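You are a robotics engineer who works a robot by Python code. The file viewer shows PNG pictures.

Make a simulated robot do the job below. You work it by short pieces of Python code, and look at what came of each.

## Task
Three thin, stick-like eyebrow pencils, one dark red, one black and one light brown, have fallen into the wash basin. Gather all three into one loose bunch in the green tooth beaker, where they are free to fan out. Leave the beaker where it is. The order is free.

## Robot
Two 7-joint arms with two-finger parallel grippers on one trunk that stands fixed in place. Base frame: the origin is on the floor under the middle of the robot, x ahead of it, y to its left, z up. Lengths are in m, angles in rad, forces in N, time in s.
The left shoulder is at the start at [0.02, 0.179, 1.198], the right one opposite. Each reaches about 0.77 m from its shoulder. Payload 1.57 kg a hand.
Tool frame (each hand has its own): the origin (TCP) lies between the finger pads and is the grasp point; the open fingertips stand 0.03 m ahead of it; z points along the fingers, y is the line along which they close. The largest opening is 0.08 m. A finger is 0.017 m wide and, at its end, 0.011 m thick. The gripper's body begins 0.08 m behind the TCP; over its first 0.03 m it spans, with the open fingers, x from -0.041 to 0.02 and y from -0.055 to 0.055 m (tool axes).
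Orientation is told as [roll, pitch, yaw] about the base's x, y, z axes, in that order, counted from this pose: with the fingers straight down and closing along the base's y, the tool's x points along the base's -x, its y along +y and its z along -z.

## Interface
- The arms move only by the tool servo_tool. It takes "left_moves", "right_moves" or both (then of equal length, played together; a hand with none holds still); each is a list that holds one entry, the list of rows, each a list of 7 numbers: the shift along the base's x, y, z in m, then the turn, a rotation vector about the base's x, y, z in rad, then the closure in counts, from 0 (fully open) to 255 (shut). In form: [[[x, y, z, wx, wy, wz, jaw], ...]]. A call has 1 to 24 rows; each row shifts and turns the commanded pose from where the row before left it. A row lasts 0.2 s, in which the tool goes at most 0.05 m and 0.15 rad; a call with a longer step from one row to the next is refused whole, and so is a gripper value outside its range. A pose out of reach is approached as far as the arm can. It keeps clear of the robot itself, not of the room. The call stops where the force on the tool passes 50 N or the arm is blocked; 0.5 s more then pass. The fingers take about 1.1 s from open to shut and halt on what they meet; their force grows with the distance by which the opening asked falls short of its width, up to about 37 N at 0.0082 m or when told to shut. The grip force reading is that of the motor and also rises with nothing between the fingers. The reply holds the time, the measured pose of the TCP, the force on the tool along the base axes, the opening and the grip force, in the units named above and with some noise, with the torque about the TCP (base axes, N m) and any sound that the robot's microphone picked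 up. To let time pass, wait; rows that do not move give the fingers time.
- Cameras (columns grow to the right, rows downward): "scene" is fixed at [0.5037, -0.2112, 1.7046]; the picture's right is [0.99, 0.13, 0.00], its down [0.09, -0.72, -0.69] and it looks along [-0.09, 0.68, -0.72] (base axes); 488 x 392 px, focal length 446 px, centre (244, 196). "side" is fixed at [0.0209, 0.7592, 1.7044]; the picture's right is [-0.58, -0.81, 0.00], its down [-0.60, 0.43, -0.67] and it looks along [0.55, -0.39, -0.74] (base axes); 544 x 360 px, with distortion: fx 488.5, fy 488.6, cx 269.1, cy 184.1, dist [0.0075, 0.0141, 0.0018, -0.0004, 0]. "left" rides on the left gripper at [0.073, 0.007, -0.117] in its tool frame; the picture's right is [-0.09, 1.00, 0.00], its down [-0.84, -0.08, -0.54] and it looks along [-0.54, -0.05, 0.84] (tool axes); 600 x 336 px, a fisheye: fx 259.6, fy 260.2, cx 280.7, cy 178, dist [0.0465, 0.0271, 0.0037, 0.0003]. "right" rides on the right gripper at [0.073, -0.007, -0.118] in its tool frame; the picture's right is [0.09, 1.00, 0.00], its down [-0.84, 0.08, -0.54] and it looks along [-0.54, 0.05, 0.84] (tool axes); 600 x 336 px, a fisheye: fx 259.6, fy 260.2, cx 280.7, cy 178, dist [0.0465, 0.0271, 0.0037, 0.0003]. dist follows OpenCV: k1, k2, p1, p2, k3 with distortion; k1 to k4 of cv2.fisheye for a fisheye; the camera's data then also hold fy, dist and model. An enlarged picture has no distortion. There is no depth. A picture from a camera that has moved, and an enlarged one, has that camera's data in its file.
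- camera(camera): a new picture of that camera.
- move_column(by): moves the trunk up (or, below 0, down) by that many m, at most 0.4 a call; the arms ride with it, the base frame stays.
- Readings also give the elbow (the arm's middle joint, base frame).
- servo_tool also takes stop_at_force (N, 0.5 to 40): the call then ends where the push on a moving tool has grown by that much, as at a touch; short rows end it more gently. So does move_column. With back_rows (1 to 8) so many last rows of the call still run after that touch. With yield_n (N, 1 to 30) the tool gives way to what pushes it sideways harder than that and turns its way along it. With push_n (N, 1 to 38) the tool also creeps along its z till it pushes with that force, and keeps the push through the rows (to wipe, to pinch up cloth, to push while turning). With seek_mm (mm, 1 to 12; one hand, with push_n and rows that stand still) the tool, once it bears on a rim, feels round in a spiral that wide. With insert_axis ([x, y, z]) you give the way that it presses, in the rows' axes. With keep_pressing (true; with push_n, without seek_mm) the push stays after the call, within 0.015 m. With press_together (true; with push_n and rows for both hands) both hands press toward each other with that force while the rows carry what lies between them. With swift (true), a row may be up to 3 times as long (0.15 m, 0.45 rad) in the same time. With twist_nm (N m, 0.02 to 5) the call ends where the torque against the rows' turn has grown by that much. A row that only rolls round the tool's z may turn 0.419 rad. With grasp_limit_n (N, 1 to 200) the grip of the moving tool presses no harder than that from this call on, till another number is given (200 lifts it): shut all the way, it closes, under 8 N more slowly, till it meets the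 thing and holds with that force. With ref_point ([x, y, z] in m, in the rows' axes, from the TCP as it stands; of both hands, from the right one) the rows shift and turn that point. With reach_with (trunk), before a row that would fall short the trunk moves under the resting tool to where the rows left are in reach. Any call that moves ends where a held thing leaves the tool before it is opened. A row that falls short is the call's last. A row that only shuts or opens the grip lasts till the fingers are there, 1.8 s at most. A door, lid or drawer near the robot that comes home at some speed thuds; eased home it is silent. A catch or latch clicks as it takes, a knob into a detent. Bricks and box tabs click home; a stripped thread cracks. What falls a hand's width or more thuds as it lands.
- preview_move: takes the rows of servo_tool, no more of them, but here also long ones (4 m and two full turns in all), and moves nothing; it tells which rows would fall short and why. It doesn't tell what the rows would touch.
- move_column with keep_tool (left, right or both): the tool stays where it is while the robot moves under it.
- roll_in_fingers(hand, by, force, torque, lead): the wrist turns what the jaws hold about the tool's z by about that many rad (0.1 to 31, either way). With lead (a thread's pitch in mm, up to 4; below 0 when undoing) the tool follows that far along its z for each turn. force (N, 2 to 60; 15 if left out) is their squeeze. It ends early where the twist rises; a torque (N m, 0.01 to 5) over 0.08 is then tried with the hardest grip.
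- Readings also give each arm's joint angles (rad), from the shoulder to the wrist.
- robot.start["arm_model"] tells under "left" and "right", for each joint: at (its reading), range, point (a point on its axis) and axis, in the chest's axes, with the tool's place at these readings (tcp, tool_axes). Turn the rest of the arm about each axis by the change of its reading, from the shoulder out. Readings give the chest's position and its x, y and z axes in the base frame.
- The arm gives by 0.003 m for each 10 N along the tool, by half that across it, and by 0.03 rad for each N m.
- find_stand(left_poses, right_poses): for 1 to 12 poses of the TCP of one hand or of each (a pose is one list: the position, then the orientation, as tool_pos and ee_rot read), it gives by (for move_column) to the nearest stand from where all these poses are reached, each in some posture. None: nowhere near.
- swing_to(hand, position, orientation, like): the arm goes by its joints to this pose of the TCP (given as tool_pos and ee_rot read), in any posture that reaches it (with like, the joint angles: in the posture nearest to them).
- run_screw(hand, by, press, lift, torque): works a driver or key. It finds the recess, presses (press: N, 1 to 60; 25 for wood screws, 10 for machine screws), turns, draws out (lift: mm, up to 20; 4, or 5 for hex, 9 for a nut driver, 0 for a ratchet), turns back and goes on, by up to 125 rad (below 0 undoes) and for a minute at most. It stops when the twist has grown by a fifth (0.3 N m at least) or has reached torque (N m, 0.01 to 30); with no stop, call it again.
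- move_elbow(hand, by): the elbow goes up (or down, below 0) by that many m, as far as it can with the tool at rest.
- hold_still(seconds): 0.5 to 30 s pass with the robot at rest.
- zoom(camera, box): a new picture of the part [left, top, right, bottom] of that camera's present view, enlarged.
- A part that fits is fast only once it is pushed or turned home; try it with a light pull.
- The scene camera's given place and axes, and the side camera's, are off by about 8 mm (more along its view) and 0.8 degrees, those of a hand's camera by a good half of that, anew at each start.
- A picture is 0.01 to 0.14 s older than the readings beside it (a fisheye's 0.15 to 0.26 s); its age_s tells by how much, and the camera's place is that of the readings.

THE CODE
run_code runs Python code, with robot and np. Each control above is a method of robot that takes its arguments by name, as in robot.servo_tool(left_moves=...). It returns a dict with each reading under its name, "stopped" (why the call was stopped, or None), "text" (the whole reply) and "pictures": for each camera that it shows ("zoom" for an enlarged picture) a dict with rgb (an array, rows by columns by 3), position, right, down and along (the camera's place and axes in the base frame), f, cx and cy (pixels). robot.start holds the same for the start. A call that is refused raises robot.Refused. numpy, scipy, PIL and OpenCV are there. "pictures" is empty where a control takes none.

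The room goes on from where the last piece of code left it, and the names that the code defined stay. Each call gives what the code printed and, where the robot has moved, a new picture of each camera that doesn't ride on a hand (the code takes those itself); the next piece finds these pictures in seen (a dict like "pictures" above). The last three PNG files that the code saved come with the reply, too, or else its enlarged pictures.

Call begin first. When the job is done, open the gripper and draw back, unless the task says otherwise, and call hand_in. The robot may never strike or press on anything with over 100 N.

Request:
begin()

```text
The code runs in /workdir/runs/start0.
clock: 0.0
left_tool_pos: [0.3083, 0.3849, 1.3556]
left_ee_rot: [0.0, -0.001, 0.001]
left_contact_force: [0.0, 0.1, 0.5]
left_wrist_torque: [0.01, -0.02, 0.03]
left_grip_width: 0.08
left_gripper_force: 0.1
left_joint angles: [-0.12, 2.498, 0.298, 1.082, 2.41, -2.011, -0.082]
left_elbow: [0.0717, 0.3488, 1.4304]
right_tool_pos: [0.3991, 0.0366, 1.2725]
right_ee_rot: [0.001, 0.002, 0.0]
right_contact_force: [-0.7, -0.9, 0.2]
right_wrist_torque: [0.03, 0.0, -0.02]
right_grip_width: 0.0797
right_gripper_force: 0.0
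right_joint angles: [2.131, 0.038, -1.407, 0.986, -1.166, 2.011, -2.056]
right_elbow: [0.2657, -0.1597, 1.3565]
trunk travel left (down, up): [-0.251, 0.319]
chest position: [-0.0, -0.0009, 1.1981]
chest axes: [[1.0, 0.0, 0.0], [0.0, 1.0, 0.0], [0.0, 0.0, 1.0]]
at 0 s; pictures: scene, side
```

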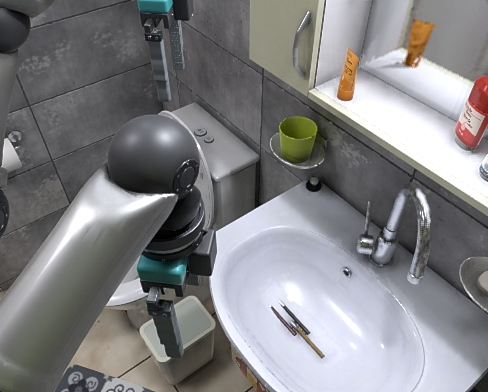

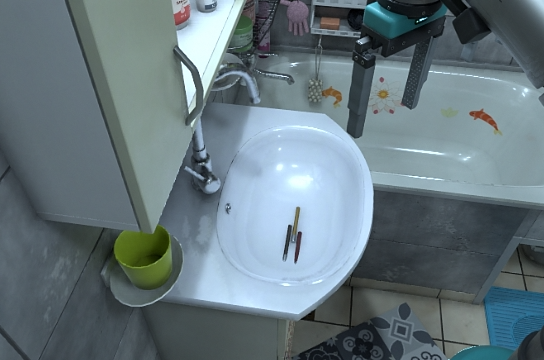

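```python
from PIL import Image
import cv2
print(robot.start.keys())
for k,v in robot.start['pictures'].items():
    print(k,{a:b for a,b in v.items() if a!='rgb'})
print(robot.start['arm_model'])
def save(p,name,s=1):
    im=Image.fromarray(np.asarray(p['rgb']).astype(np.uint8))
    if s!=1: im=im.resize((int(im.width*s),int(im.height*s)),Image.LANCZOS)
    im.save(name)
z1=robot.zoom(camera='scene',box=[250,280,350,375])['pictures']['zoom']
z2=robot.zoom(camera='side',box=[250,195,330,275])['pictures']['zoom']
r=robot.camera(camera='right')['pictures']['right']
for p in (z1,z2,r): print({a:b for a,b in p.items() if a!='rgb'},p['rgb'].shape)
save(z1,'z1.png');save(z2,'z2.png');save(r,'r.png',2)
```

```text
dict_keys(['stopped', 'text', 'clock', 'left_tool_pos', 'left_ee_rot', 'left_contact_force', 'left_wrist_torque', 'left_grip_width', 'left_gripper_force', 'left_joint angles', 'left_elbow', 'right_tool_pos', 'right_ee_rot', 'right_contact_force', 'right_wrist_torque', 'right_grip_width', 'right_gripper_force', 'right_joint angles', 'right_elbow', 'trunk travel left (down, up)', 'chest position', 'chest axes', 'pictures', 'arm_model'])
scene {'position': array([ 0.5037, -0.2112,  1.7046]), 'right': array([0.9914, 0.1307, 0.    ]), 'down': array([ 0.0946, -0.7178, -0.6898]), 'along': array([-0.0902,  0.6838, -0.724 ]), 'f': 446.0, 'cx': 244.0, 'cy': 196.0, 'age_s': 0.04}
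right {'position': array([0.327 , 0.03  , 1.3897]), 'right': array([-9.250e-02,  9.957e-01, -1.000e-04]), 'down': array([0.8364, 0.0777, 0.5426]), 'along': array([ 0.5403,  0.0501, -0.84  ]), 'f': 259.6, 'cx': 280.7, 'cy': 178.0, 'fy': 260.2, 'dist': array([0.0465, 0.0271, 0.0037, 0.0003]), 'model': 'fisheye', 'age_s': 0.188}
left {'position': array([0.2351, 0.392 , 1.4715]), 'right': array([0.0909, 0.9959, 0.0015]), 'down': array([ 0.8363, -0.0772,  0.5428]), 'along': array([ 0.5407, -0.0481, -0.8399]), 'f': 259.6, 'cx': 280.7, 'cy': 178.0, 'fy': 260.2, 'dist': array([0.0465, 0.0271, 0.0037, 0.0003]), 'model': 'fisheye', 'age_s': 0.21}
side {'position': array([0.0209, 0.7592, 1.7044]), 'right': array([-0.5822, -0.813 ,  0.    ]), 'down': array([-0.6016,  0.4308, -0.6727]), 'along': array([ 0.5469, -0.3917, -0.7399]), 'f': 488.5, 'cx': 269.1, 'cy': 184.1, 'fy': 488.6, 'dist': array([ 0.0075,  0.0141,  0.0018, -0.0004,  0.    ]), 'model': 'radial', 'age_s': 0.032}
{'left': {'at': [-0.12008, 2.49774, 0.29775, 1.08298, 2.4096, -2.0101, -0.08151], 'range': [[-1.15192, 2.96706], [-0.40143, 2.56563], [-2.56563, 2.56563], [0.03491, 2.51327], [-2.86234, 2.86234], [-2.00713, 2.00713], [-3.00197, 3.00197]], 'point': [[0.02, 0.1132, 0.0], [0.02, 0.1792, 0.0], [0.0284, 0.2317, 0.0694], [0.0754, 0.3474, 0.2329], [0.1425, 0.3719, 0.2886], [0.3073, 0.3854, 0.3663], [0.3073, 0.3854, 0.3113]], 'axis': [[0.0, -1.0, 0.0], [0.9928, 0.0, -0.1198], [-0.0958, -0.6003, -0.794], [0.2225, 0.7646, -0.6049], [-0.902, -0.0741, -0.4254], [0.0819, -0.9966, 0.0], [-0.0002, 0.0, 1.0]], 'slides': [False, False, False, False, False, False, False], 'tcp': [0.3074, 0.3854, 0.1563], 'tool_axes': [[-1.0, -0.0005, -0.0002], [-0.0005, 1.0, 0.0], [0.0002, 0.0, -1.0]]}, 'right': {'at': [2.13157, 0.03927, -1.40726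, 0.98646, -1.16658, 2.00992, -2.05582], 'range': [[-1.15192, 2.96706], [-0.40143, 2.56563], [-2.56563, 2.56563], [0.03491, 2.51327], [-2.86234, 2.86234], [-2.00713, 2.00713], [-3.00197, 3.00197]], 'point': [[0.02, -0.1132, 0.0], [0.02, -0.1792, 0.0], [0.0939, -0.1826, 0.0464], [0.2649, -0.1627, 0.1592], [0.322, -0.1102, 0.2059], [0.3991, 0.0362, 0.2836], [0.3991, 0.0362, 0.2286]], 'axis': [[0.0, -1.0, 0.0], [0.5319, 0.0, -0.8468], [0.8462, -0.0392, 0.5315], [-0.5302, -0.1626, 0.8321], [0.4219, 0.8007, 0.4253], [-0.8847, 0.4662, 0.0], [0.0001, 0.0001, -1.0]], 'slides': [False, False, False, False, False, False, False], 'tcp': [0.3991, 0.0362, 0.0736], 'tool_axes': [[-1.0, 0.0, -0.0001], [0.0, 1.0, 0.0001], [0.0001, 0.0001, -1.0]]}}
{'position': array([ 0.5037, -0.2112,  1.7046]), 'right': array([0.9914, 0.1307, 0.    ]), 'down': array([ 0.0946, -0.7178, -0.6898]), 'along': array([-0.0902,  0.6838, -0.724 ]), 'f': 1840.3, 'cx': 12.9, 'cy': -346.6, 'age_s': 0.04} (392, 488, 3)
{'position': array([0.0209, 0.7592, 1.7044]), 'right': array([-0.5822, -0.813 ,  0.    ]), 'down': array([-0.6016,  0.4308, -0.6727]), 'along': array([ 0.5469, -0.3917, -0.7399]), 'f': 2191.0, 'cx': 178.1, 'cy': -49.0, 'age_s': 0.032} (358, 544, 3)
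{'position': array([0.327 , 0.03  , 1.3897]), 'right': array([-9.250e-02,  9.957e-01, -1.000e-04]), 'down': array([0.8364, 0.0777, 0.5426]), 'along': array([ 0.5403,  0.0501, -0.84  ]), 'f': 259.6, 'cx': 280.7, 'cy': 178.0, 'fy': 260.2, 'dist': array([0.0465, 0.0271, 0.0037, 0.0003]), 'model': 'fisheye', 'age_s': 0.188} (336, 600, 3)
at 0 s; pictures: z1.png, z2.png, r.png
```

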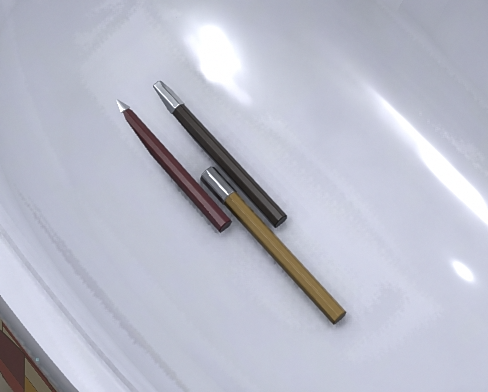

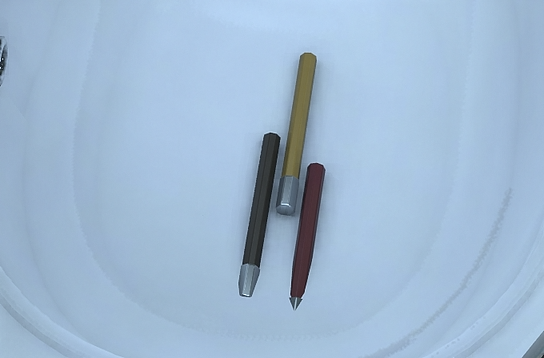

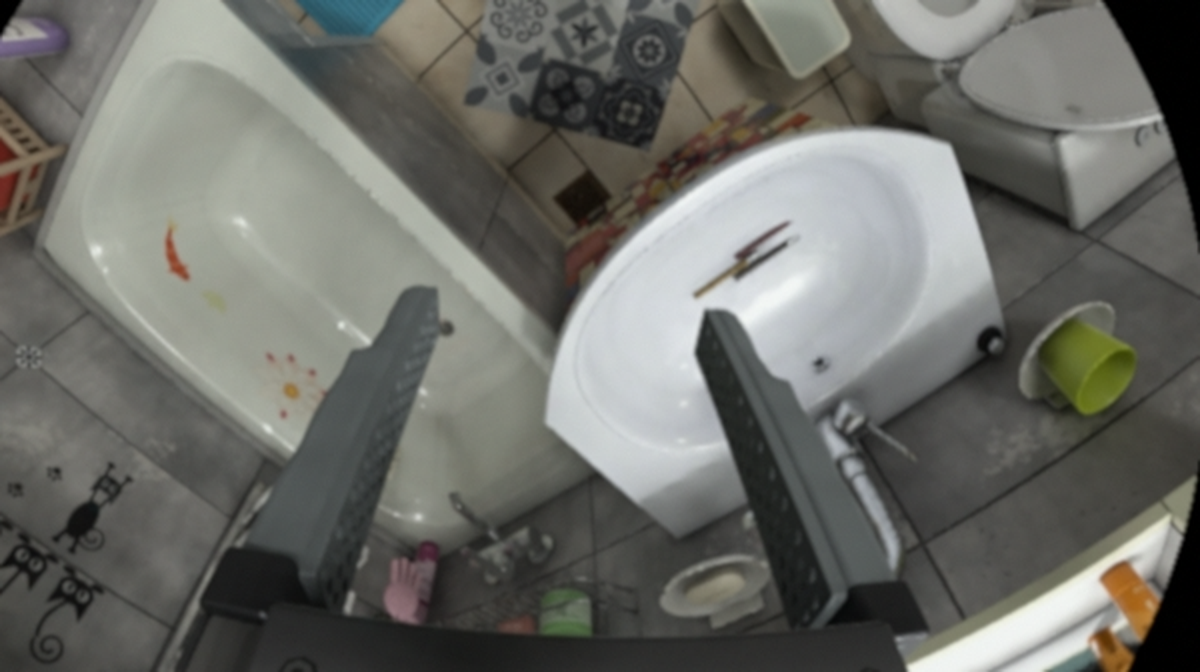

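```python
from scipy.spatial.transform import Rotation as Rot
np.set_printoptions(precision=4,suppress=True)
def ray(p,u,v):
    fx=p['f'];fy=p.get('fy',fx)
    K=np.array([[fx,0,p['cx']],[0,fy,p['cy']],[0,0,1.]])
    pt=np.array([[[u,v]]],float)
    m=p.get('model')
    if m=='fisheye':
        x,y=(u-p['cx'])/fx,(v-p['cy'])/fy
        td=np.hypot(x,y);k=p['dist'];t=td
        for _ in range(20):
            t=t-(t*(1+k[0]*t**2+k[1]*t**4+k[2]*t**6+k[3]*t**8)-td)/(1+3*k[0]*t**2+5*k[1]*t**4+7*k[2]*t**6+9*k[3]*t**8)
        c=np.array([np.sin(t)*x/max(td,1e-9),np.sin(t)*y/max(td,1e-9),np.cos(t)])
    elif m=='radial':
        x,y=cv2.undistortPoints(pt,K,np.array(p['dist']))[0,0];c=np.array([x,y,1])
    else: c=np.array([(u-p['cx'])/fx,(v-p['cy'])/fy,1])
    d=c[0]*np.array(p['right'])+c[1]*np.array(p['down'])+c[2]*np.array(p['along'])
    return np.array(p['position']),d/np.linalg.norm(d)
def proj(p,X):
    d=np.array(X)-p['position'];c=np.array([d@p['right'],d@p['down'],d@p['along']])
    fx=p['f'];fy=p.get('fy',fx);m=p.get('model')
    if m=='fisheye':
        rr=np.hypot(c[0],c[1]);t=np.arctan2(rr,c[2]);k=p['dist']
        td=t*(1+k[0]*t**2+k[1]*t**4+k[2]*t**6+k[3]*t**8)
        return np.array([p['cx']+fx*td*c[0]/rr,p['cy']+fy*td*c[1]/rr])
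    if m=='radial':
        K=np.array([[fx,0,p['cx']],[0,fy,p['cy']],[0,0,1.]])
        return cv2.projectPoints(c[None],np.zeros(3),np.zeros(3),K,np.array(p['dist']))[0][0,0]
    return np.array([p['cx']+fx*c[0]/c[2],p['cy']+fy*c[1]/c[2]])
def tri(*obs):
    A=np.zeros((3,3));b=np.zeros(3);rs=[]
    for p,u,v in obs:
        o,d=ray(p,u,v);M=np.eye(3)-np.outer(d,d);A+=M;b+=M@o;rs.append((o,M))
    X=np.linalg.solve(A,b)
    return X,[round(float(np.linalg.norm(M@(X-o))),4) for o,M in rs]
def onz(p,u,v,z):
    o,d=ray(p,u,v);return o+d*(z-o[2])/d[2]
pts={'red tip':((117,99),(295,310)),'red butt':((226,227),(317,166)),'blk tip':((157,84),(245,295)),'blk butt':((282,221),(272,135)),'brn cap':((207,172),(285,210)),'brn butt':((341,319),(309,56))}
for k,(a,b) in pts.items(): print(k,*tri((z1,*a),(z2,*b)))
S=robot.start['pictures']
b1=robot.zoom(camera='scene',box=[250,100,350,190])['pictures']['zoom']
b2=robot.zoom(camera='side',box=[85,210,205,315])['pictures']['zoom']
save(b1,'z1.png',2);save(b2,'z2.png',2);save(S['left'],'l.png',2)
```

```text
red tip [0.492  0.3471 0.7436] [0.0005, 0.0005]
red butt [0.5603 0.2783 0.7385] [0.0011, 0.0011]
blk tip [0.5149 0.3616 0.7415] [0.001, 0.001]
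blk butt [0.5912 0.2857 0.7391] [0.0011, 0.0011]
brn cap [0.5476 0.3104 0.7383] [0.0008, 0.0008]
brn butt [0.6246 0.2337 0.738 ] [0.0011, 0.0011]
at 0 s; pictures: z1.png, z2.png, l.png
```

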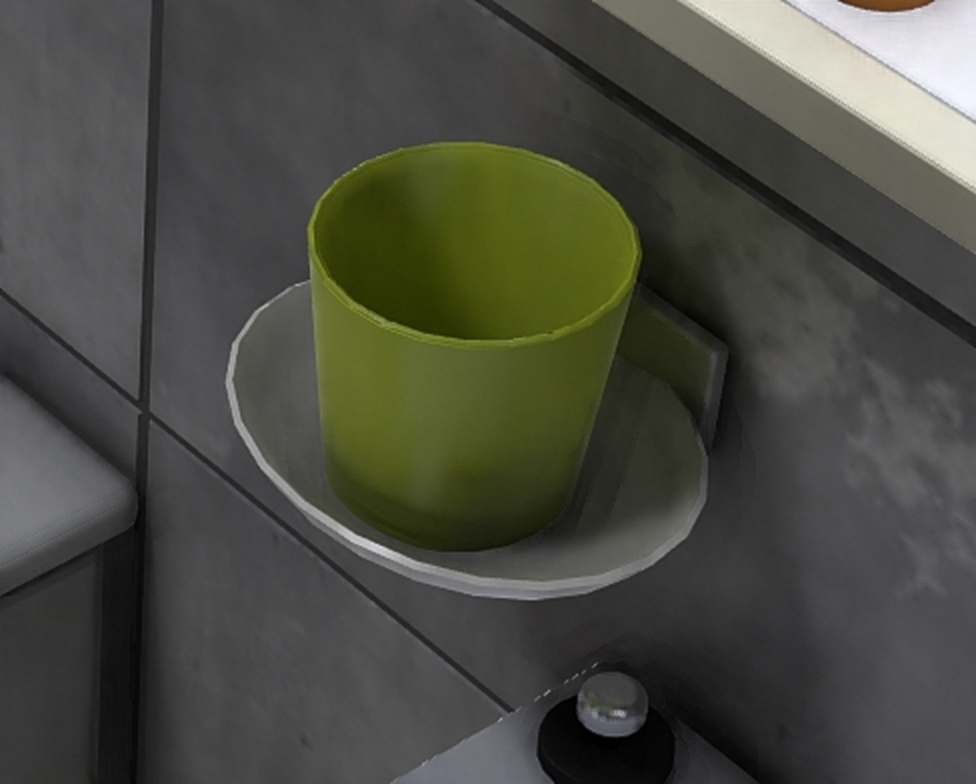

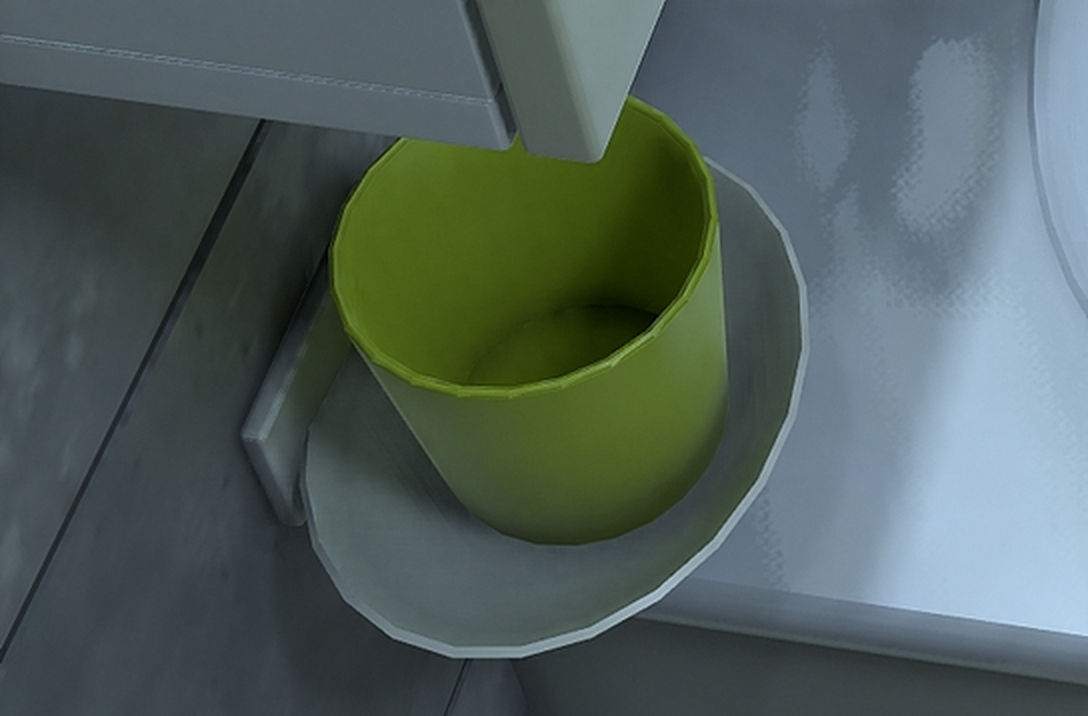

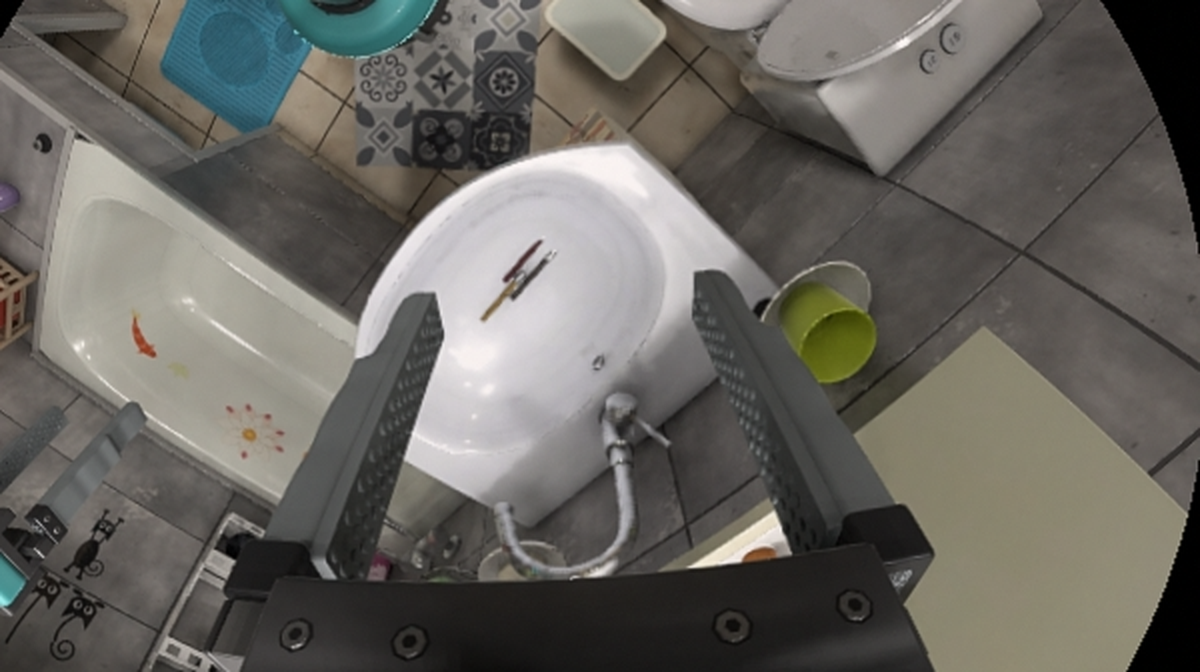

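```python
from scipy.optimize import least_squares
rim1=np.array([(308,235),(325,195),(370,160),(440,143),(500,144),(560,160),(610,195),(641,250),(630,290),(580,330),(500,348),(420,341),(360,315),(322,275)])/2
rim2=np.array([(402,140),(345,205),(329,265),(345,330),(400,378),(470,397),(540,392),(620,362),(680,305),(717,225),(706,160),(660,115),(630,97)])/2
def fitc(obs,x0):
    def f(x):
        out=[]
        for p,P in obs:
            for u,v in P:
                X=onz(p,u,v,x[2]);out.append(np.hypot(*(X[:2]-x[:2]))-x[3])
        return out
    s=least_squares(f,x0);return s.x,np.std(s.fun)
print(fitc([(b1,rim1),(b2,rim2)],[0.52,0.62,1.08,0.04]))
cx,_=fitc([(b1,rim1),(b2,rim2)],[0.52,0.62,1.08,0.04])
bot1=np.array([(328,480),(360,525),(420,547),(480,551),(540,530),(572,495)])/2
bot2=np.array([(470,515),(530,543),(590,543),(660,520),(710,465),(727,420)])/2
print(fitc([(b1,bot1),(b2,bot2)],[0.52,0.62,1.0,0.04]))
sc=S['scene'];sd=S['side'];L=S['left']
save(sc,'z1.png',3);save(sd,'z2.png',3)
```

```text
(array([0.522 , 0.6561, 1.0422, 0.0458]), np.float64(0.0007654697631009109))
(array([0.5216, 0.6565, 0.9594, 0.0361]), np.float64(0.000565307852167171))
at 0 s; pictures: z1.png, z2.png
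```

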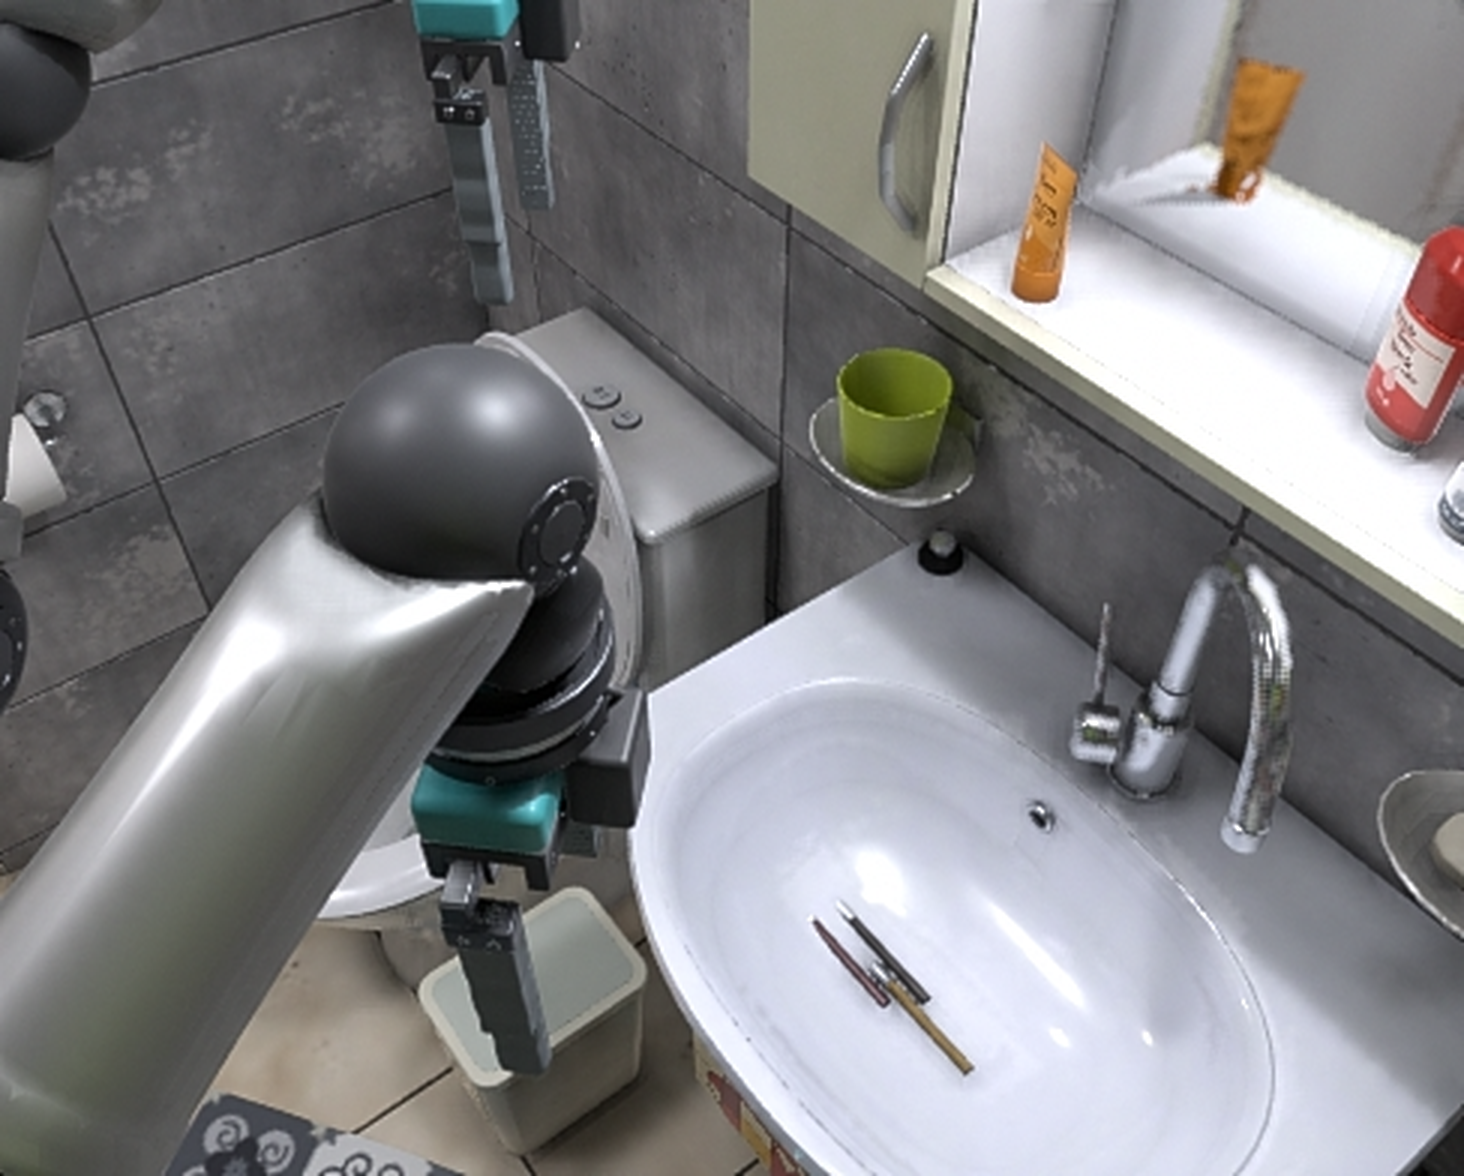

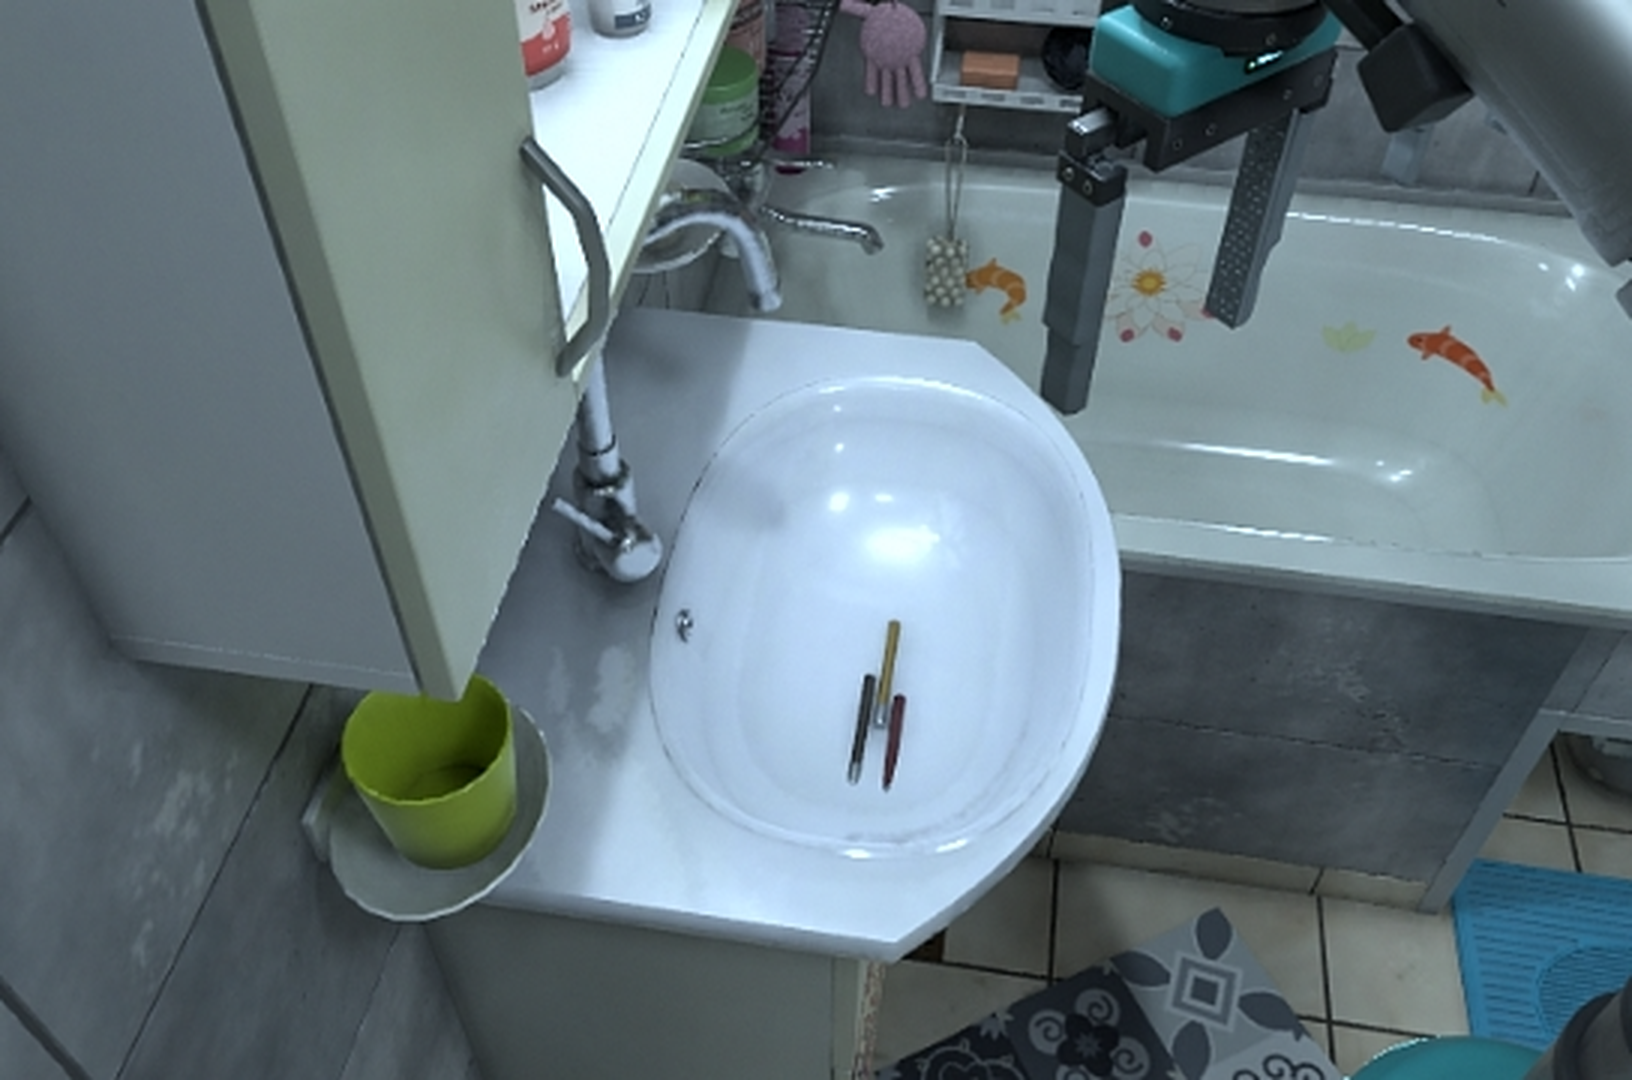

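```python
def T(a,b): return tri((sc,a[0]/3,a[1]/3),(sd,b[0]/3,b[1]/3))
print('door bottom left',T((749,176),(459,699)))
print('handle bottom',T((912,228),(563,368)))
print('handle top',T((925,38),(528,146)))
print('spout',T((1243,842),(765,302)))
print('lever top',T((1106,605),(558,502)))
print('overflow',T((1041,816),(684,625)))
print('sink corner',T((650,695),(895,942)))
print('door corner L', tri((sc,749/3,176/3),(sd,459/3,699/3),(L,983/2,326/2)))
print('sink corner L',tri((L,627/2,142/2),(sd,895/3,942/3)))
for z in (0.85,):
  print('sink rim'); 
  for u,v in [(635,850),(660,960),(700,1040),(790,1165),(925,545),(1460,940)]: print(onz(sc,u/3,v/3,z))
  print('inner')
  for u,v in [(660,800),(720,715),(850,678),(1000,725),(1150,855),(1260,1020),(1270,1150)]: print(onz(sc,u/3,v/3,z))
print('shelf')
for u,v in [(749,176),(925,290),(1464,650)]: print(onz(sc,u/3,v/3,1.2))
```

```text
door bottom left (array([0.4015, 0.6638, 1.2115]), [0.001, 0.001])
handle bottom (array([0.519 , 0.5441, 1.2503]), [0.0004, 0.0004])
handle top (array([0.5149, 0.5451, 1.3717]), [0.0011, 0.0011])
spout (array([0.7528, 0.2721, 1.0154]), [0.0022, 0.0022])
lever top (array([0.6897, 0.4894, 0.9838]), [0.0011, 0.0011])
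overflow (array([0.668 , 0.4129, 0.8184]), [0.0014, 0.0014])
sink corner (array([0.3468, 0.4595, 0.8586]), [0.0014, 0.0014])
door corner L (array([0.4011, 0.6652, 1.2136]), [0.0032, 0.0006, 0.0035])
sink corner L (array([0.3437, 0.4595, 0.8609]), [0.0009, 0.0009])
sink rim
[0.3609 0.3198 0.85  ]
[0.3943 0.2341 0.85  ]
[0.4305 0.1801 0.85  ]
[0.4983 0.1067 0.85  ]
[0.5643 0.6725 0.85  ]
[0.9512 0.3231 0.85  ]
inner
[0.3719 0.3662 0.85  ]
[0.4062 0.454  0.85  ]
[0.5077 0.5066 0.85  ]
[0.6307 0.4733 0.85  ]
[0.7401 0.3654 0.85  ]
[0.803  0.2434 0.85  ]
[0.7972 0.1554 0.85  ]
shelf
[0.3984 0.6829 1.2   ]
[0.5318 0.5519 1.2   ]
[0.8085 0.2708 1.2   ]
at 0 s; pictures: none, as the robot has not moved
```

```python
R0=np.diag([-1.,1,-1])
def rpy2R(r): return Rot.from_euler('xyz',r).as_matrix()@R0
def R2rpy(R): return Rot.from_matrix(R@R0.T).as_euler('xyz')
es=np.array([1,1,0])/2**.5; et=np.array([1,-1,0])/2**.5; ez=np.array([0,0,1.])
def stz(X): return np.array([X@es,X@et,X[2]])
def xyz(s,t,z): return s*es+t*et+z*ez
def Ryp(yaw,pitch): return rpy2R([0,np.radians(pitch),np.radians(yaw)])
# pitch>0: fingers lean toward the camera side ; pitch<0 away
print(Ryp(135,20)); print(Ryp(45,-70))
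def pose(p,R): return [float(a) for a in list(p)+list(R2rpy(R))]
for tilt in (0,15,25):
    for t in (0.125,0.19,0.24):
        print(tilt,t,robot.find_stand(left_poses=[pose(xyz(0.615,t,0.765),Ryp(135,tilt))])['text'])
for pit in (-90,-75,-60):
    print(pit,robot.find_stand(left_poses=[pose(xyz(0.815,-0.095,1.06),Ryp(45,pit)),pose(xyz(0.815,-0.095,1.14),Ryp(45,pit)),pose(xyz(0.70,-0.095,1.14),Ryp(45,pit))])['text'])
```

```text
[[ 0.6645 -0.7071  0.2418]
 [-0.6645 -0.7071 -0.2418]
 [ 0.342  -0.     -0.9397]]
[[-0.2418 -0.7071  0.6645]
 [-0.2418  0.7071  0.6645]
 [-0.9397 -0.     -0.342 ]]
0 0.125 by: -0.2
0 0.19 by: None
0 0.24 by: None
15 0.125 by: -0.2
15 0.19 by: None
15 0.24 by: None
25 0.125 by: -0.2
25 0.19 by: -0.2
25 0.24 by: None
code5:16: UserWarning: Gimbal lock detected. Setting third angle to zero since it is not possible to uniquely determine all angles.
  print(pit,robot.find_stand(left_poses=[pose(xyz(0.815,-0.095,1.06),Ryp(45,pit)),pose(xyz(0.815,-0.095,1.14),Ryp(45,pit)),pose(xyz(0.70,-0.095,1.14),Ryp(45,pit))])['text'])
-90 by: -0.1
-75 by: 0.0
-60 by: 0.0
at 0 s; pictures: scene, side
```

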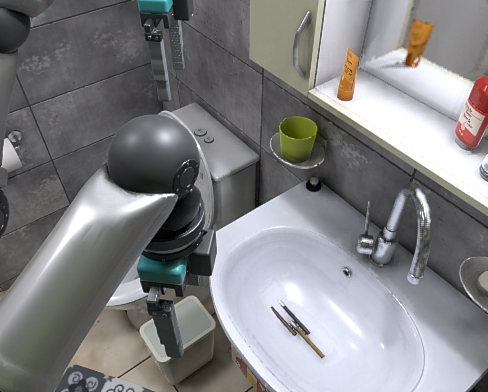

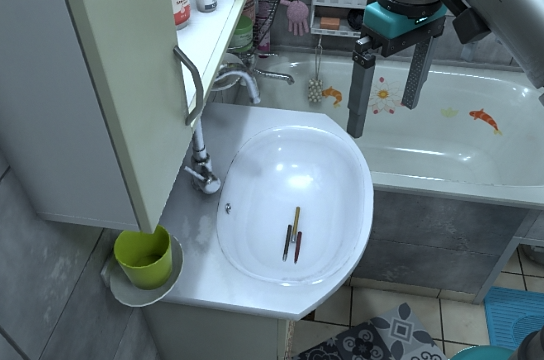

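```python
AM=robot.start['arm_model']
def fk(q,h='left',chest=(0,-0.0009,1.1981)):
    m=AM[h];R=np.eye(3);t=np.zeros(3);P=[]
    for i in range(7):
        a=np.array(m['axis'][i]);a/=np.linalg.norm(a);p=np.array(m['point'][i])
        P.append(R@p+t+chest)
        Ri=Rot.from_rotvec(a*(q[i]-m['at'][i])).as_matrix()
        t=R@(p-Ri@p)+t;R=R@Ri
    return R@np.array(m['tcp'])+t+chest,R@np.array(m['tool_axes']).T,np.array(P)
rng_=np.array(AM['left']['range'])
def iks(p,R,cz,n=40,seed=0):
    rs=np.random.RandomState(seed);out=[]
    for i in range(n):
        q0=rs.uniform(rng_[:,0],rng_[:,1])
        def f(q):
            a,b,_=fk(q,'left',np.array([0,-0.0009,cz]));return np.r_[a-p,0.2*Rot.from_matrix(b@R.T).as_rotvec()]
        s=least_squares(f,q0,bounds=(rng_[:,0],rng_[:,1]),max_nfev=60)
        if np.linalg.norm(s.fun)<5e-4: out.append(s.x)
    return out
for name,p,R,cz in [('pick',xyz(0.61,0.125,0.76),Ryp(135,25),0.96),('pick2',xyz(0.61,0.19,0.76),Ryp(135,28),0.96),('rel',xyz(0.815,-0.095,1.08),Ryp(45,-70),0.96)]:
    print(name)
    for q in sorted(iks(p,R,cz,16),key=lambda q:q[2]):
        P=fk(q,'left',np.array([0,0,cz]))[2]
        print(np.round(q,2),'elbow',P[3],'wrist',P[5])
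```

```text
pick
[ 2.09  0.9  -2.55  1.21 -0.68  0.9  -0.92] elbow [0.2007 0.3967 1.0353] wrist [0.457  0.4066 0.9504]
[ 1.7   1.05 -1.82  1.21 -1.18  1.13 -0.72] elbow [0.1881 0.4182 0.9748] wrist [0.457  0.4066 0.9504]
[ 1.32  1.04 -1.2   1.21  1.66 -1.32  2.48] elbow [0.1879 0.4166 0.928 ] wrist [0.457  0.4066 0.9504]
[ 1.25  1.02 -1.07  1.21 -1.54  1.37 -0.66] elbow [0.1888 0.4145 0.9181] wrist [0.457  0.4066 0.9503]
[ 0.95  0.82 -0.41  1.21 -1.95  1.66 -0.71] elbow [0.2034 0.3839 0.8597] wrist [0.457  0.4066 0.9504]
[ 0.92  0.38  0.3   1.21 -2.71  2.01 -1.05] elbow [0.2489 0.2946 0.819 ] wrist [0.4569 0.4065 0.9502]
[ 1.21 -0.    1.01  1.21 -0.54 -1.98  1.53] elbow [0.2983 0.2022 0.8726] wrist [0.457  0.4066 0.9504]
[ 1.33 -0.06  1.21  1.21 -0.77 -1.9   1.41] elbow [0.306  0.1888 0.8992] wrist [0.4573 0.4068 0.9504]
[ 1.51 -0.1   1.51  1.21  2.07  1.73 -1.85] elbow [0.3121 0.1785 0.944 ] wrist [0.457  0.4065 0.9504]
[ 1.9   0.01  2.16  1.21  1.46  1.31 -1.94] elbow [0.3008 0.2044 1.0383] wrist [0.457  0.4065 0.9504]
pick2
[ 1.92  0.77 -2.37  1.06 -0.67  0.9  -0.88] elbow [0.2356 0.3683 1.0178] wrist [0.496  0.3676 0.9454]
[ 1.65  0.88 -1.79  1.06 -1.14  1.07 -0.71] elbow [0.2276 0.3851 0.9709] wrist [0.496  0.3676 0.9454]
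[ 1.33  0.86 -1.16  1.06  1.61 -1.29  2.49] elbow [0.2273 0.3819 0.9209] wrist [0.496  0.3676 0.9455]
[ 1.21  0.81 -0.91  1.06 -1.69  1.39 -0.66] elbow [0.2297 0.3742 0.9001] wrist [0.496  0.3676 0.9454]
[ 1.15  0.77 -0.77  1.06 -1.78  1.45 -0.67] elbow [0.2318 0.3681 0.8887] wrist [0.496  0.3676 0.9454]
[ 1.22 -0.02  0.93  1.06  2.73  1.87 -1.43] elbow [0.2998 0.1952 0.8761] wrist [0.496  0.3675 0.9455]
[ 1.38 -0.11  1.27  1.06 -0.77 -1.76  1.54] elbow [0.3089 0.1752 0.9138] wrist [0.496  0.3676 0.9455]
[ 1.6  -0.13  1.69  1.06 -1.17 -1.56  1.41] elbow [0.3124 0.1703 0.9654] wrist [0.496  0.3676 0.9455]
[ 1.86 -0.02  2.23  1.06  1.47  1.26 -1.78] elbow [0.3041 0.196  1.0277] wrist [0.496  0.3675 0.9455]
rel
[ 1.81  1.16 -1.14  1.04 -2.48  1.11 -2.6 ] elbow [0.1534 0.4357 1.005 ] wrist [0.3696 0.5048 1.1518]
[ 1.52  1.04 -0.54  1.04  0.41 -1.21  0.36] elbow [0.182  0.4223 0.9756] wrist [0.3696 0.5048 1.1518]
[ 1.51  1.03 -0.53  1.04  0.4  -1.21  0.35] elbow [0.1825 0.422  0.9752] wrist [0.3696 0.5048 1.1518]
[ 1.45  0.96 -0.32  1.03 -2.86  1.24 -2.88] elbow [0.1973 0.4119 0.9657] wrist [0.3696 0.5049 1.152 ]
[-0.5   2.12  0.49  1.04 -1.92  0.76 -2.29] elbow [0.1199 0.4204 1.0921] wrist [0.3696 0.5048 1.1518]
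[1.83 0.24 1.18 1.03 2.17 0.93 2.5 ] elbow [0.2846 0.2726 1.0428] wrist [0.3696 0.5048 1.1518]
[ 1.87  0.22  1.24  1.04 -1.02 -0.9  -0.67] elbow [0.2831 0.2696 1.0507] wrist [0.3696 0.5048 1.1518]
[ 2.02  0.19  1.49  1.03 -1.23 -0.75 -0.76] elbow [0.2714 0.2622 1.0844] wrist [0.3696 0.5048 1.1518]
[ 2.61  0.47  2.56  1.04  2.78 -0.2   0.32] elbow [0.1678 0.3255 1.1658] wrist [0.3696 0.5047 1.1517]
at 0 s; pictures: none, as the robot has not moved
```

```python
def ikn(p,R,cz,q0,w=0.003):
    q0=np.clip(q0,rng_[:,0]+1e-3,rng_[:,1]-1e-3)
    def f(q):
        a,b,_=fk(q,'left',np.array([0,-0.0009,cz]));return np.r_[a-p,0.2*Rot.from_matrix(b@R.T).as_rotvec(),w*(q-q0)]
    s=least_squares(f,q0,bounds=(rng_[:,0],rng_[:,1]));return s.x,np.linalg.norm(s.fun[:6])
ph=xyz(0.56,0.10,1.17);Rh=Ryp(135,25)
qh,e=ikn(ph,Rh,1.198,np.array([1.9,1.05,-1.82,1.21,1.96,-1.13,2.42]));print(qh,e)
q0=np.array(robot.start['left_joint angles'])
for a in np.linspace(0,1,11):
    p,R,P=fk(q0+(qh-q0)*a);print(round(a,1),'tcp',stz(p),'elb',stz(P[3]),'wr',stz(P[5]),'z',R[:,2])
print('right',stz(np.array(robot.start['right_tool_pos'])))
```

```text
[ 2.1312  1.1217 -1.8046  1.3891  1.9702 -1.4991  2.6506] 2.8995283307107265e-05
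0.0 tcp [ 0.4891 -0.0546  1.3547] elb [ 0.2983 -0.1917  1.4311] wr [ 0.4891 -0.0547  1.5647] z [ 0.0003 -0.0004 -1.    ]
0.1 tcp [ 0.5075 -0.1337  1.3401] elb [ 0.2884 -0.2513  1.4084] wr [ 0.5015 -0.1616  1.5482] z [ 0.1136 -0.0741 -0.9908]
0.2 tcp [ 0.5207 -0.1922  1.3013] elb [ 0.2843 -0.2982  1.3717] wr [ 0.5143 -0.2468  1.504 ] z [ 0.2054 -0.1624 -0.9651]
0.3 tcp [ 0.5331 -0.2208  1.2476] elb [ 0.2884 -0.3287  1.3271] wr [ 0.5312 -0.2998  1.4422] z [ 0.2724 -0.2597 -0.9265]
0.4 tcp [ 0.5461 -0.2167  1.1915] elb [ 0.3012 -0.3415  1.2816] wr [ 0.5529 -0.3158  1.3765] z [ 0.3108 -0.3568 -0.881 ]
0.5 tcp [ 0.5587 -0.1832  1.1445] elb [ 0.3214 -0.3373  1.2424] wr [ 0.5768 -0.2961  1.3206] z [ 0.3196 -0.4414 -0.8384]
0.6 tcp [ 0.5685 -0.1286  1.1146] elb [ 0.3463 -0.3189  1.2154] wr [ 0.5977 -0.248   1.2849] z [ 0.3039 -0.5004 -0.8107]
0.7 tcp [ 0.5731 -0.0637  1.1047] elb [ 0.372  -0.2904  1.2048] wr [ 0.6096 -0.1821  1.2743] z [ 0.2762 -0.5219 -0.8071]
0.8 tcp [0.5719 0.0012 1.1133] elb [ 0.3939 -0.2571  1.2119] wr [ 0.6079 -0.1104  1.2875] z [ 0.2546 -0.4972 -0.8295]
0.9 tcp [0.5664 0.0576 1.1364] elb [ 0.4078 -0.224   1.2357] wr [ 0.5908 -0.0434  1.3189] z [ 0.258  -0.4223 -0.869 ]
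1.0 tcp [0.56   0.1    1.1701] elb [ 0.4103 -0.1959  1.2729] wr [0.56   0.0113 1.3604] z [ 0.2988 -0.2989 -0.9063]
right [0.3081 0.2563 1.2725]
at 0 s; pictures: none, as the robot has not moved
```

```python
def show(r):
    print('stopped',r['stopped'],'clock',r.get('clock'))
    p=np.array(r['left_tool_pos']);print(' stz',stz(p),'rpy',np.degrees(r['left_ee_rot']).round(1),'F',r['left_contact_force'],'w',r['left_grip_width'],'gf',r['left_gripper_force'])
    print(' q',r['left_joint angles'],'elbow',r['left_elbow'],'chest',r['chest position'])
    for l in r['text'].split('\n'):
        if 'sound' in l.lower() or 'short' in l.lower() or 'heard' in l.lower(): print(' !',l)
last=robot.swing_to(hand='left',position=[float(a) for a in ph],orientation=[float(a) for a in R2rpy(Rh)],like=[float(a) for a in qh])
print(last['text'])
l=robot.camera(camera='left')['pictures']['left'];save(l,'l.png',2)
```

```text
clock: 4.7
left_tool_pos: [0.4675, 0.3251, 1.1708]
left_ee_rot: [0.0, 0.438, 2.361]
left_contact_force: [0.3, 0.2, -0.1]
left_wrist_torque: [0.01, 0.02, -0.03]
left_grip_width: 0.08
left_gripper_force: 0.1
left_joint angles: [2.049, 1.129, -1.684, 1.393, 1.925, -1.532, 2.672]
left_elbow: [0.1529, 0.4288, 1.2637]
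right_tool_pos: [0.399, 0.0367, 1.2727]
right_ee_rot: [0.001, 0.002, 0.0]
right_contact_force: [-0.6, 0.6, -1.1]
right_wrist_torque: [0.02, -0.03, -0.01]
right_grip_width: 0.0797
right_gripper_force: 0.1
right_joint angles: [2.131, 0.04, -1.405, 0.988, -1.168, 2.011, -2.054]
right_elbow: [0.2657, -0.1597, 1.3565]
trunk travel left (down, up): [-0.251, 0.319]
chest position: [-0.0002, -0.0008, 1.1983]
chest axes: [[1.0, 0.0, 0.0001], [0.0, 1.0, -0.0001], [-0.0001, 0.0001, 1.0]]
at 5 s; pictures: scene, side, l.png
```

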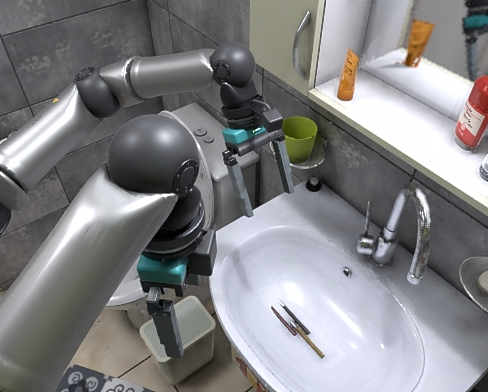

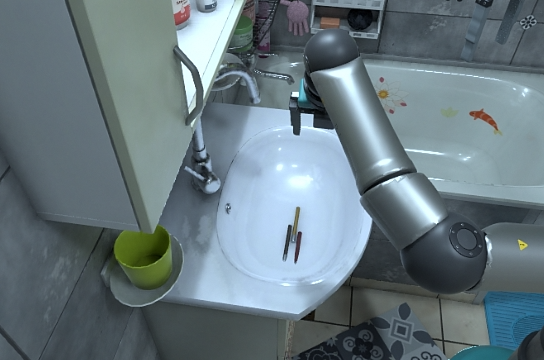

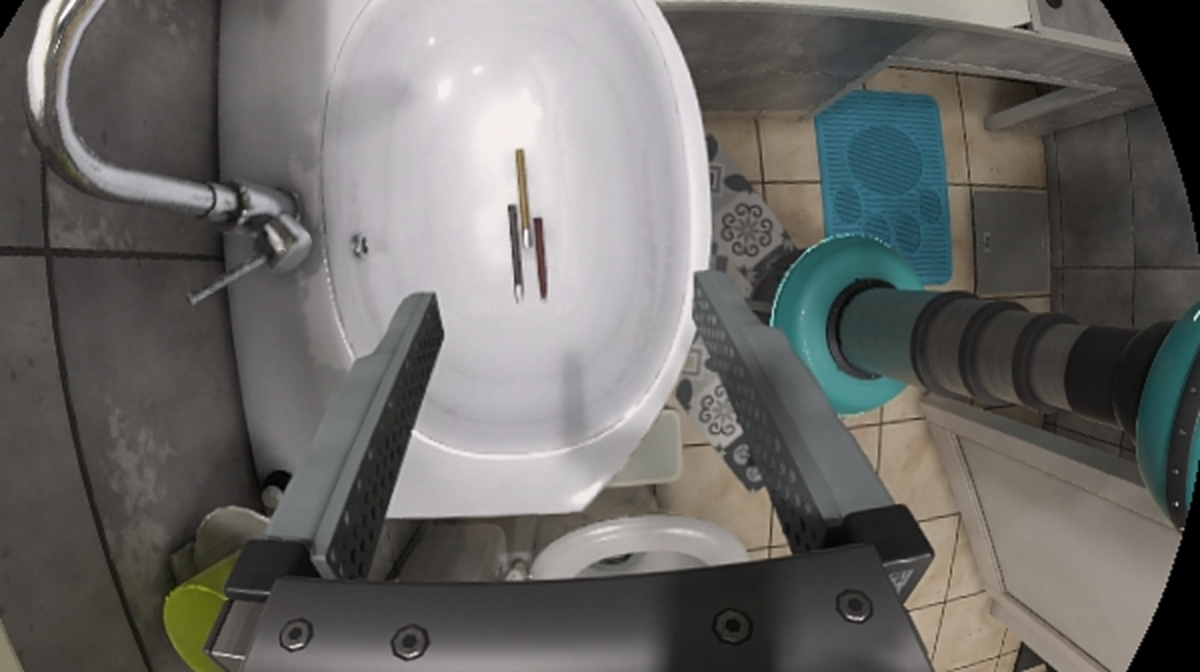

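```python
h1=l
hz1=robot.zoom(camera='left',box=[215,62,315,162])['pictures']['zoom']
last=robot.move_column(by=-0.225);show(last)
robot.hold_still(seconds=0.5)
l=robot.camera(camera='left')['pictures']['left'];save(l,'l.png',2)
save(hz1,'z1.png',2)
print({a:b for a,b in hz1.items() if a!='rgb'})
```

```text
stopped None clock 8.1
 stz [0.5608 0.0996 0.9459] rpy [  0.   25.  135.1] F [0.2, -0.7, -0.2] w 0.08 gf 0.0
 q [2.068, 1.127, -1.712, 1.395, 1.936, -1.524, 2.667] elbow [0.1513, 0.4281, 1.0425] chest [0.0005, -0.0002, 0.9745]
{'position': array([0.4756, 0.3077, 1.3066]), 'right': array([-0.76  , -0.6488, -0.0383]), 'down': array([-0.6472,  0.7501,  0.1364]), 'along': array([-0.0597,  0.1284, -0.9899]), 'f': 1427.9, 'cx': 394.4, 'cy': 687.5, 'age_s': 0.216}
at 9 s; pictures: scene, side, l.png, z1.png
```

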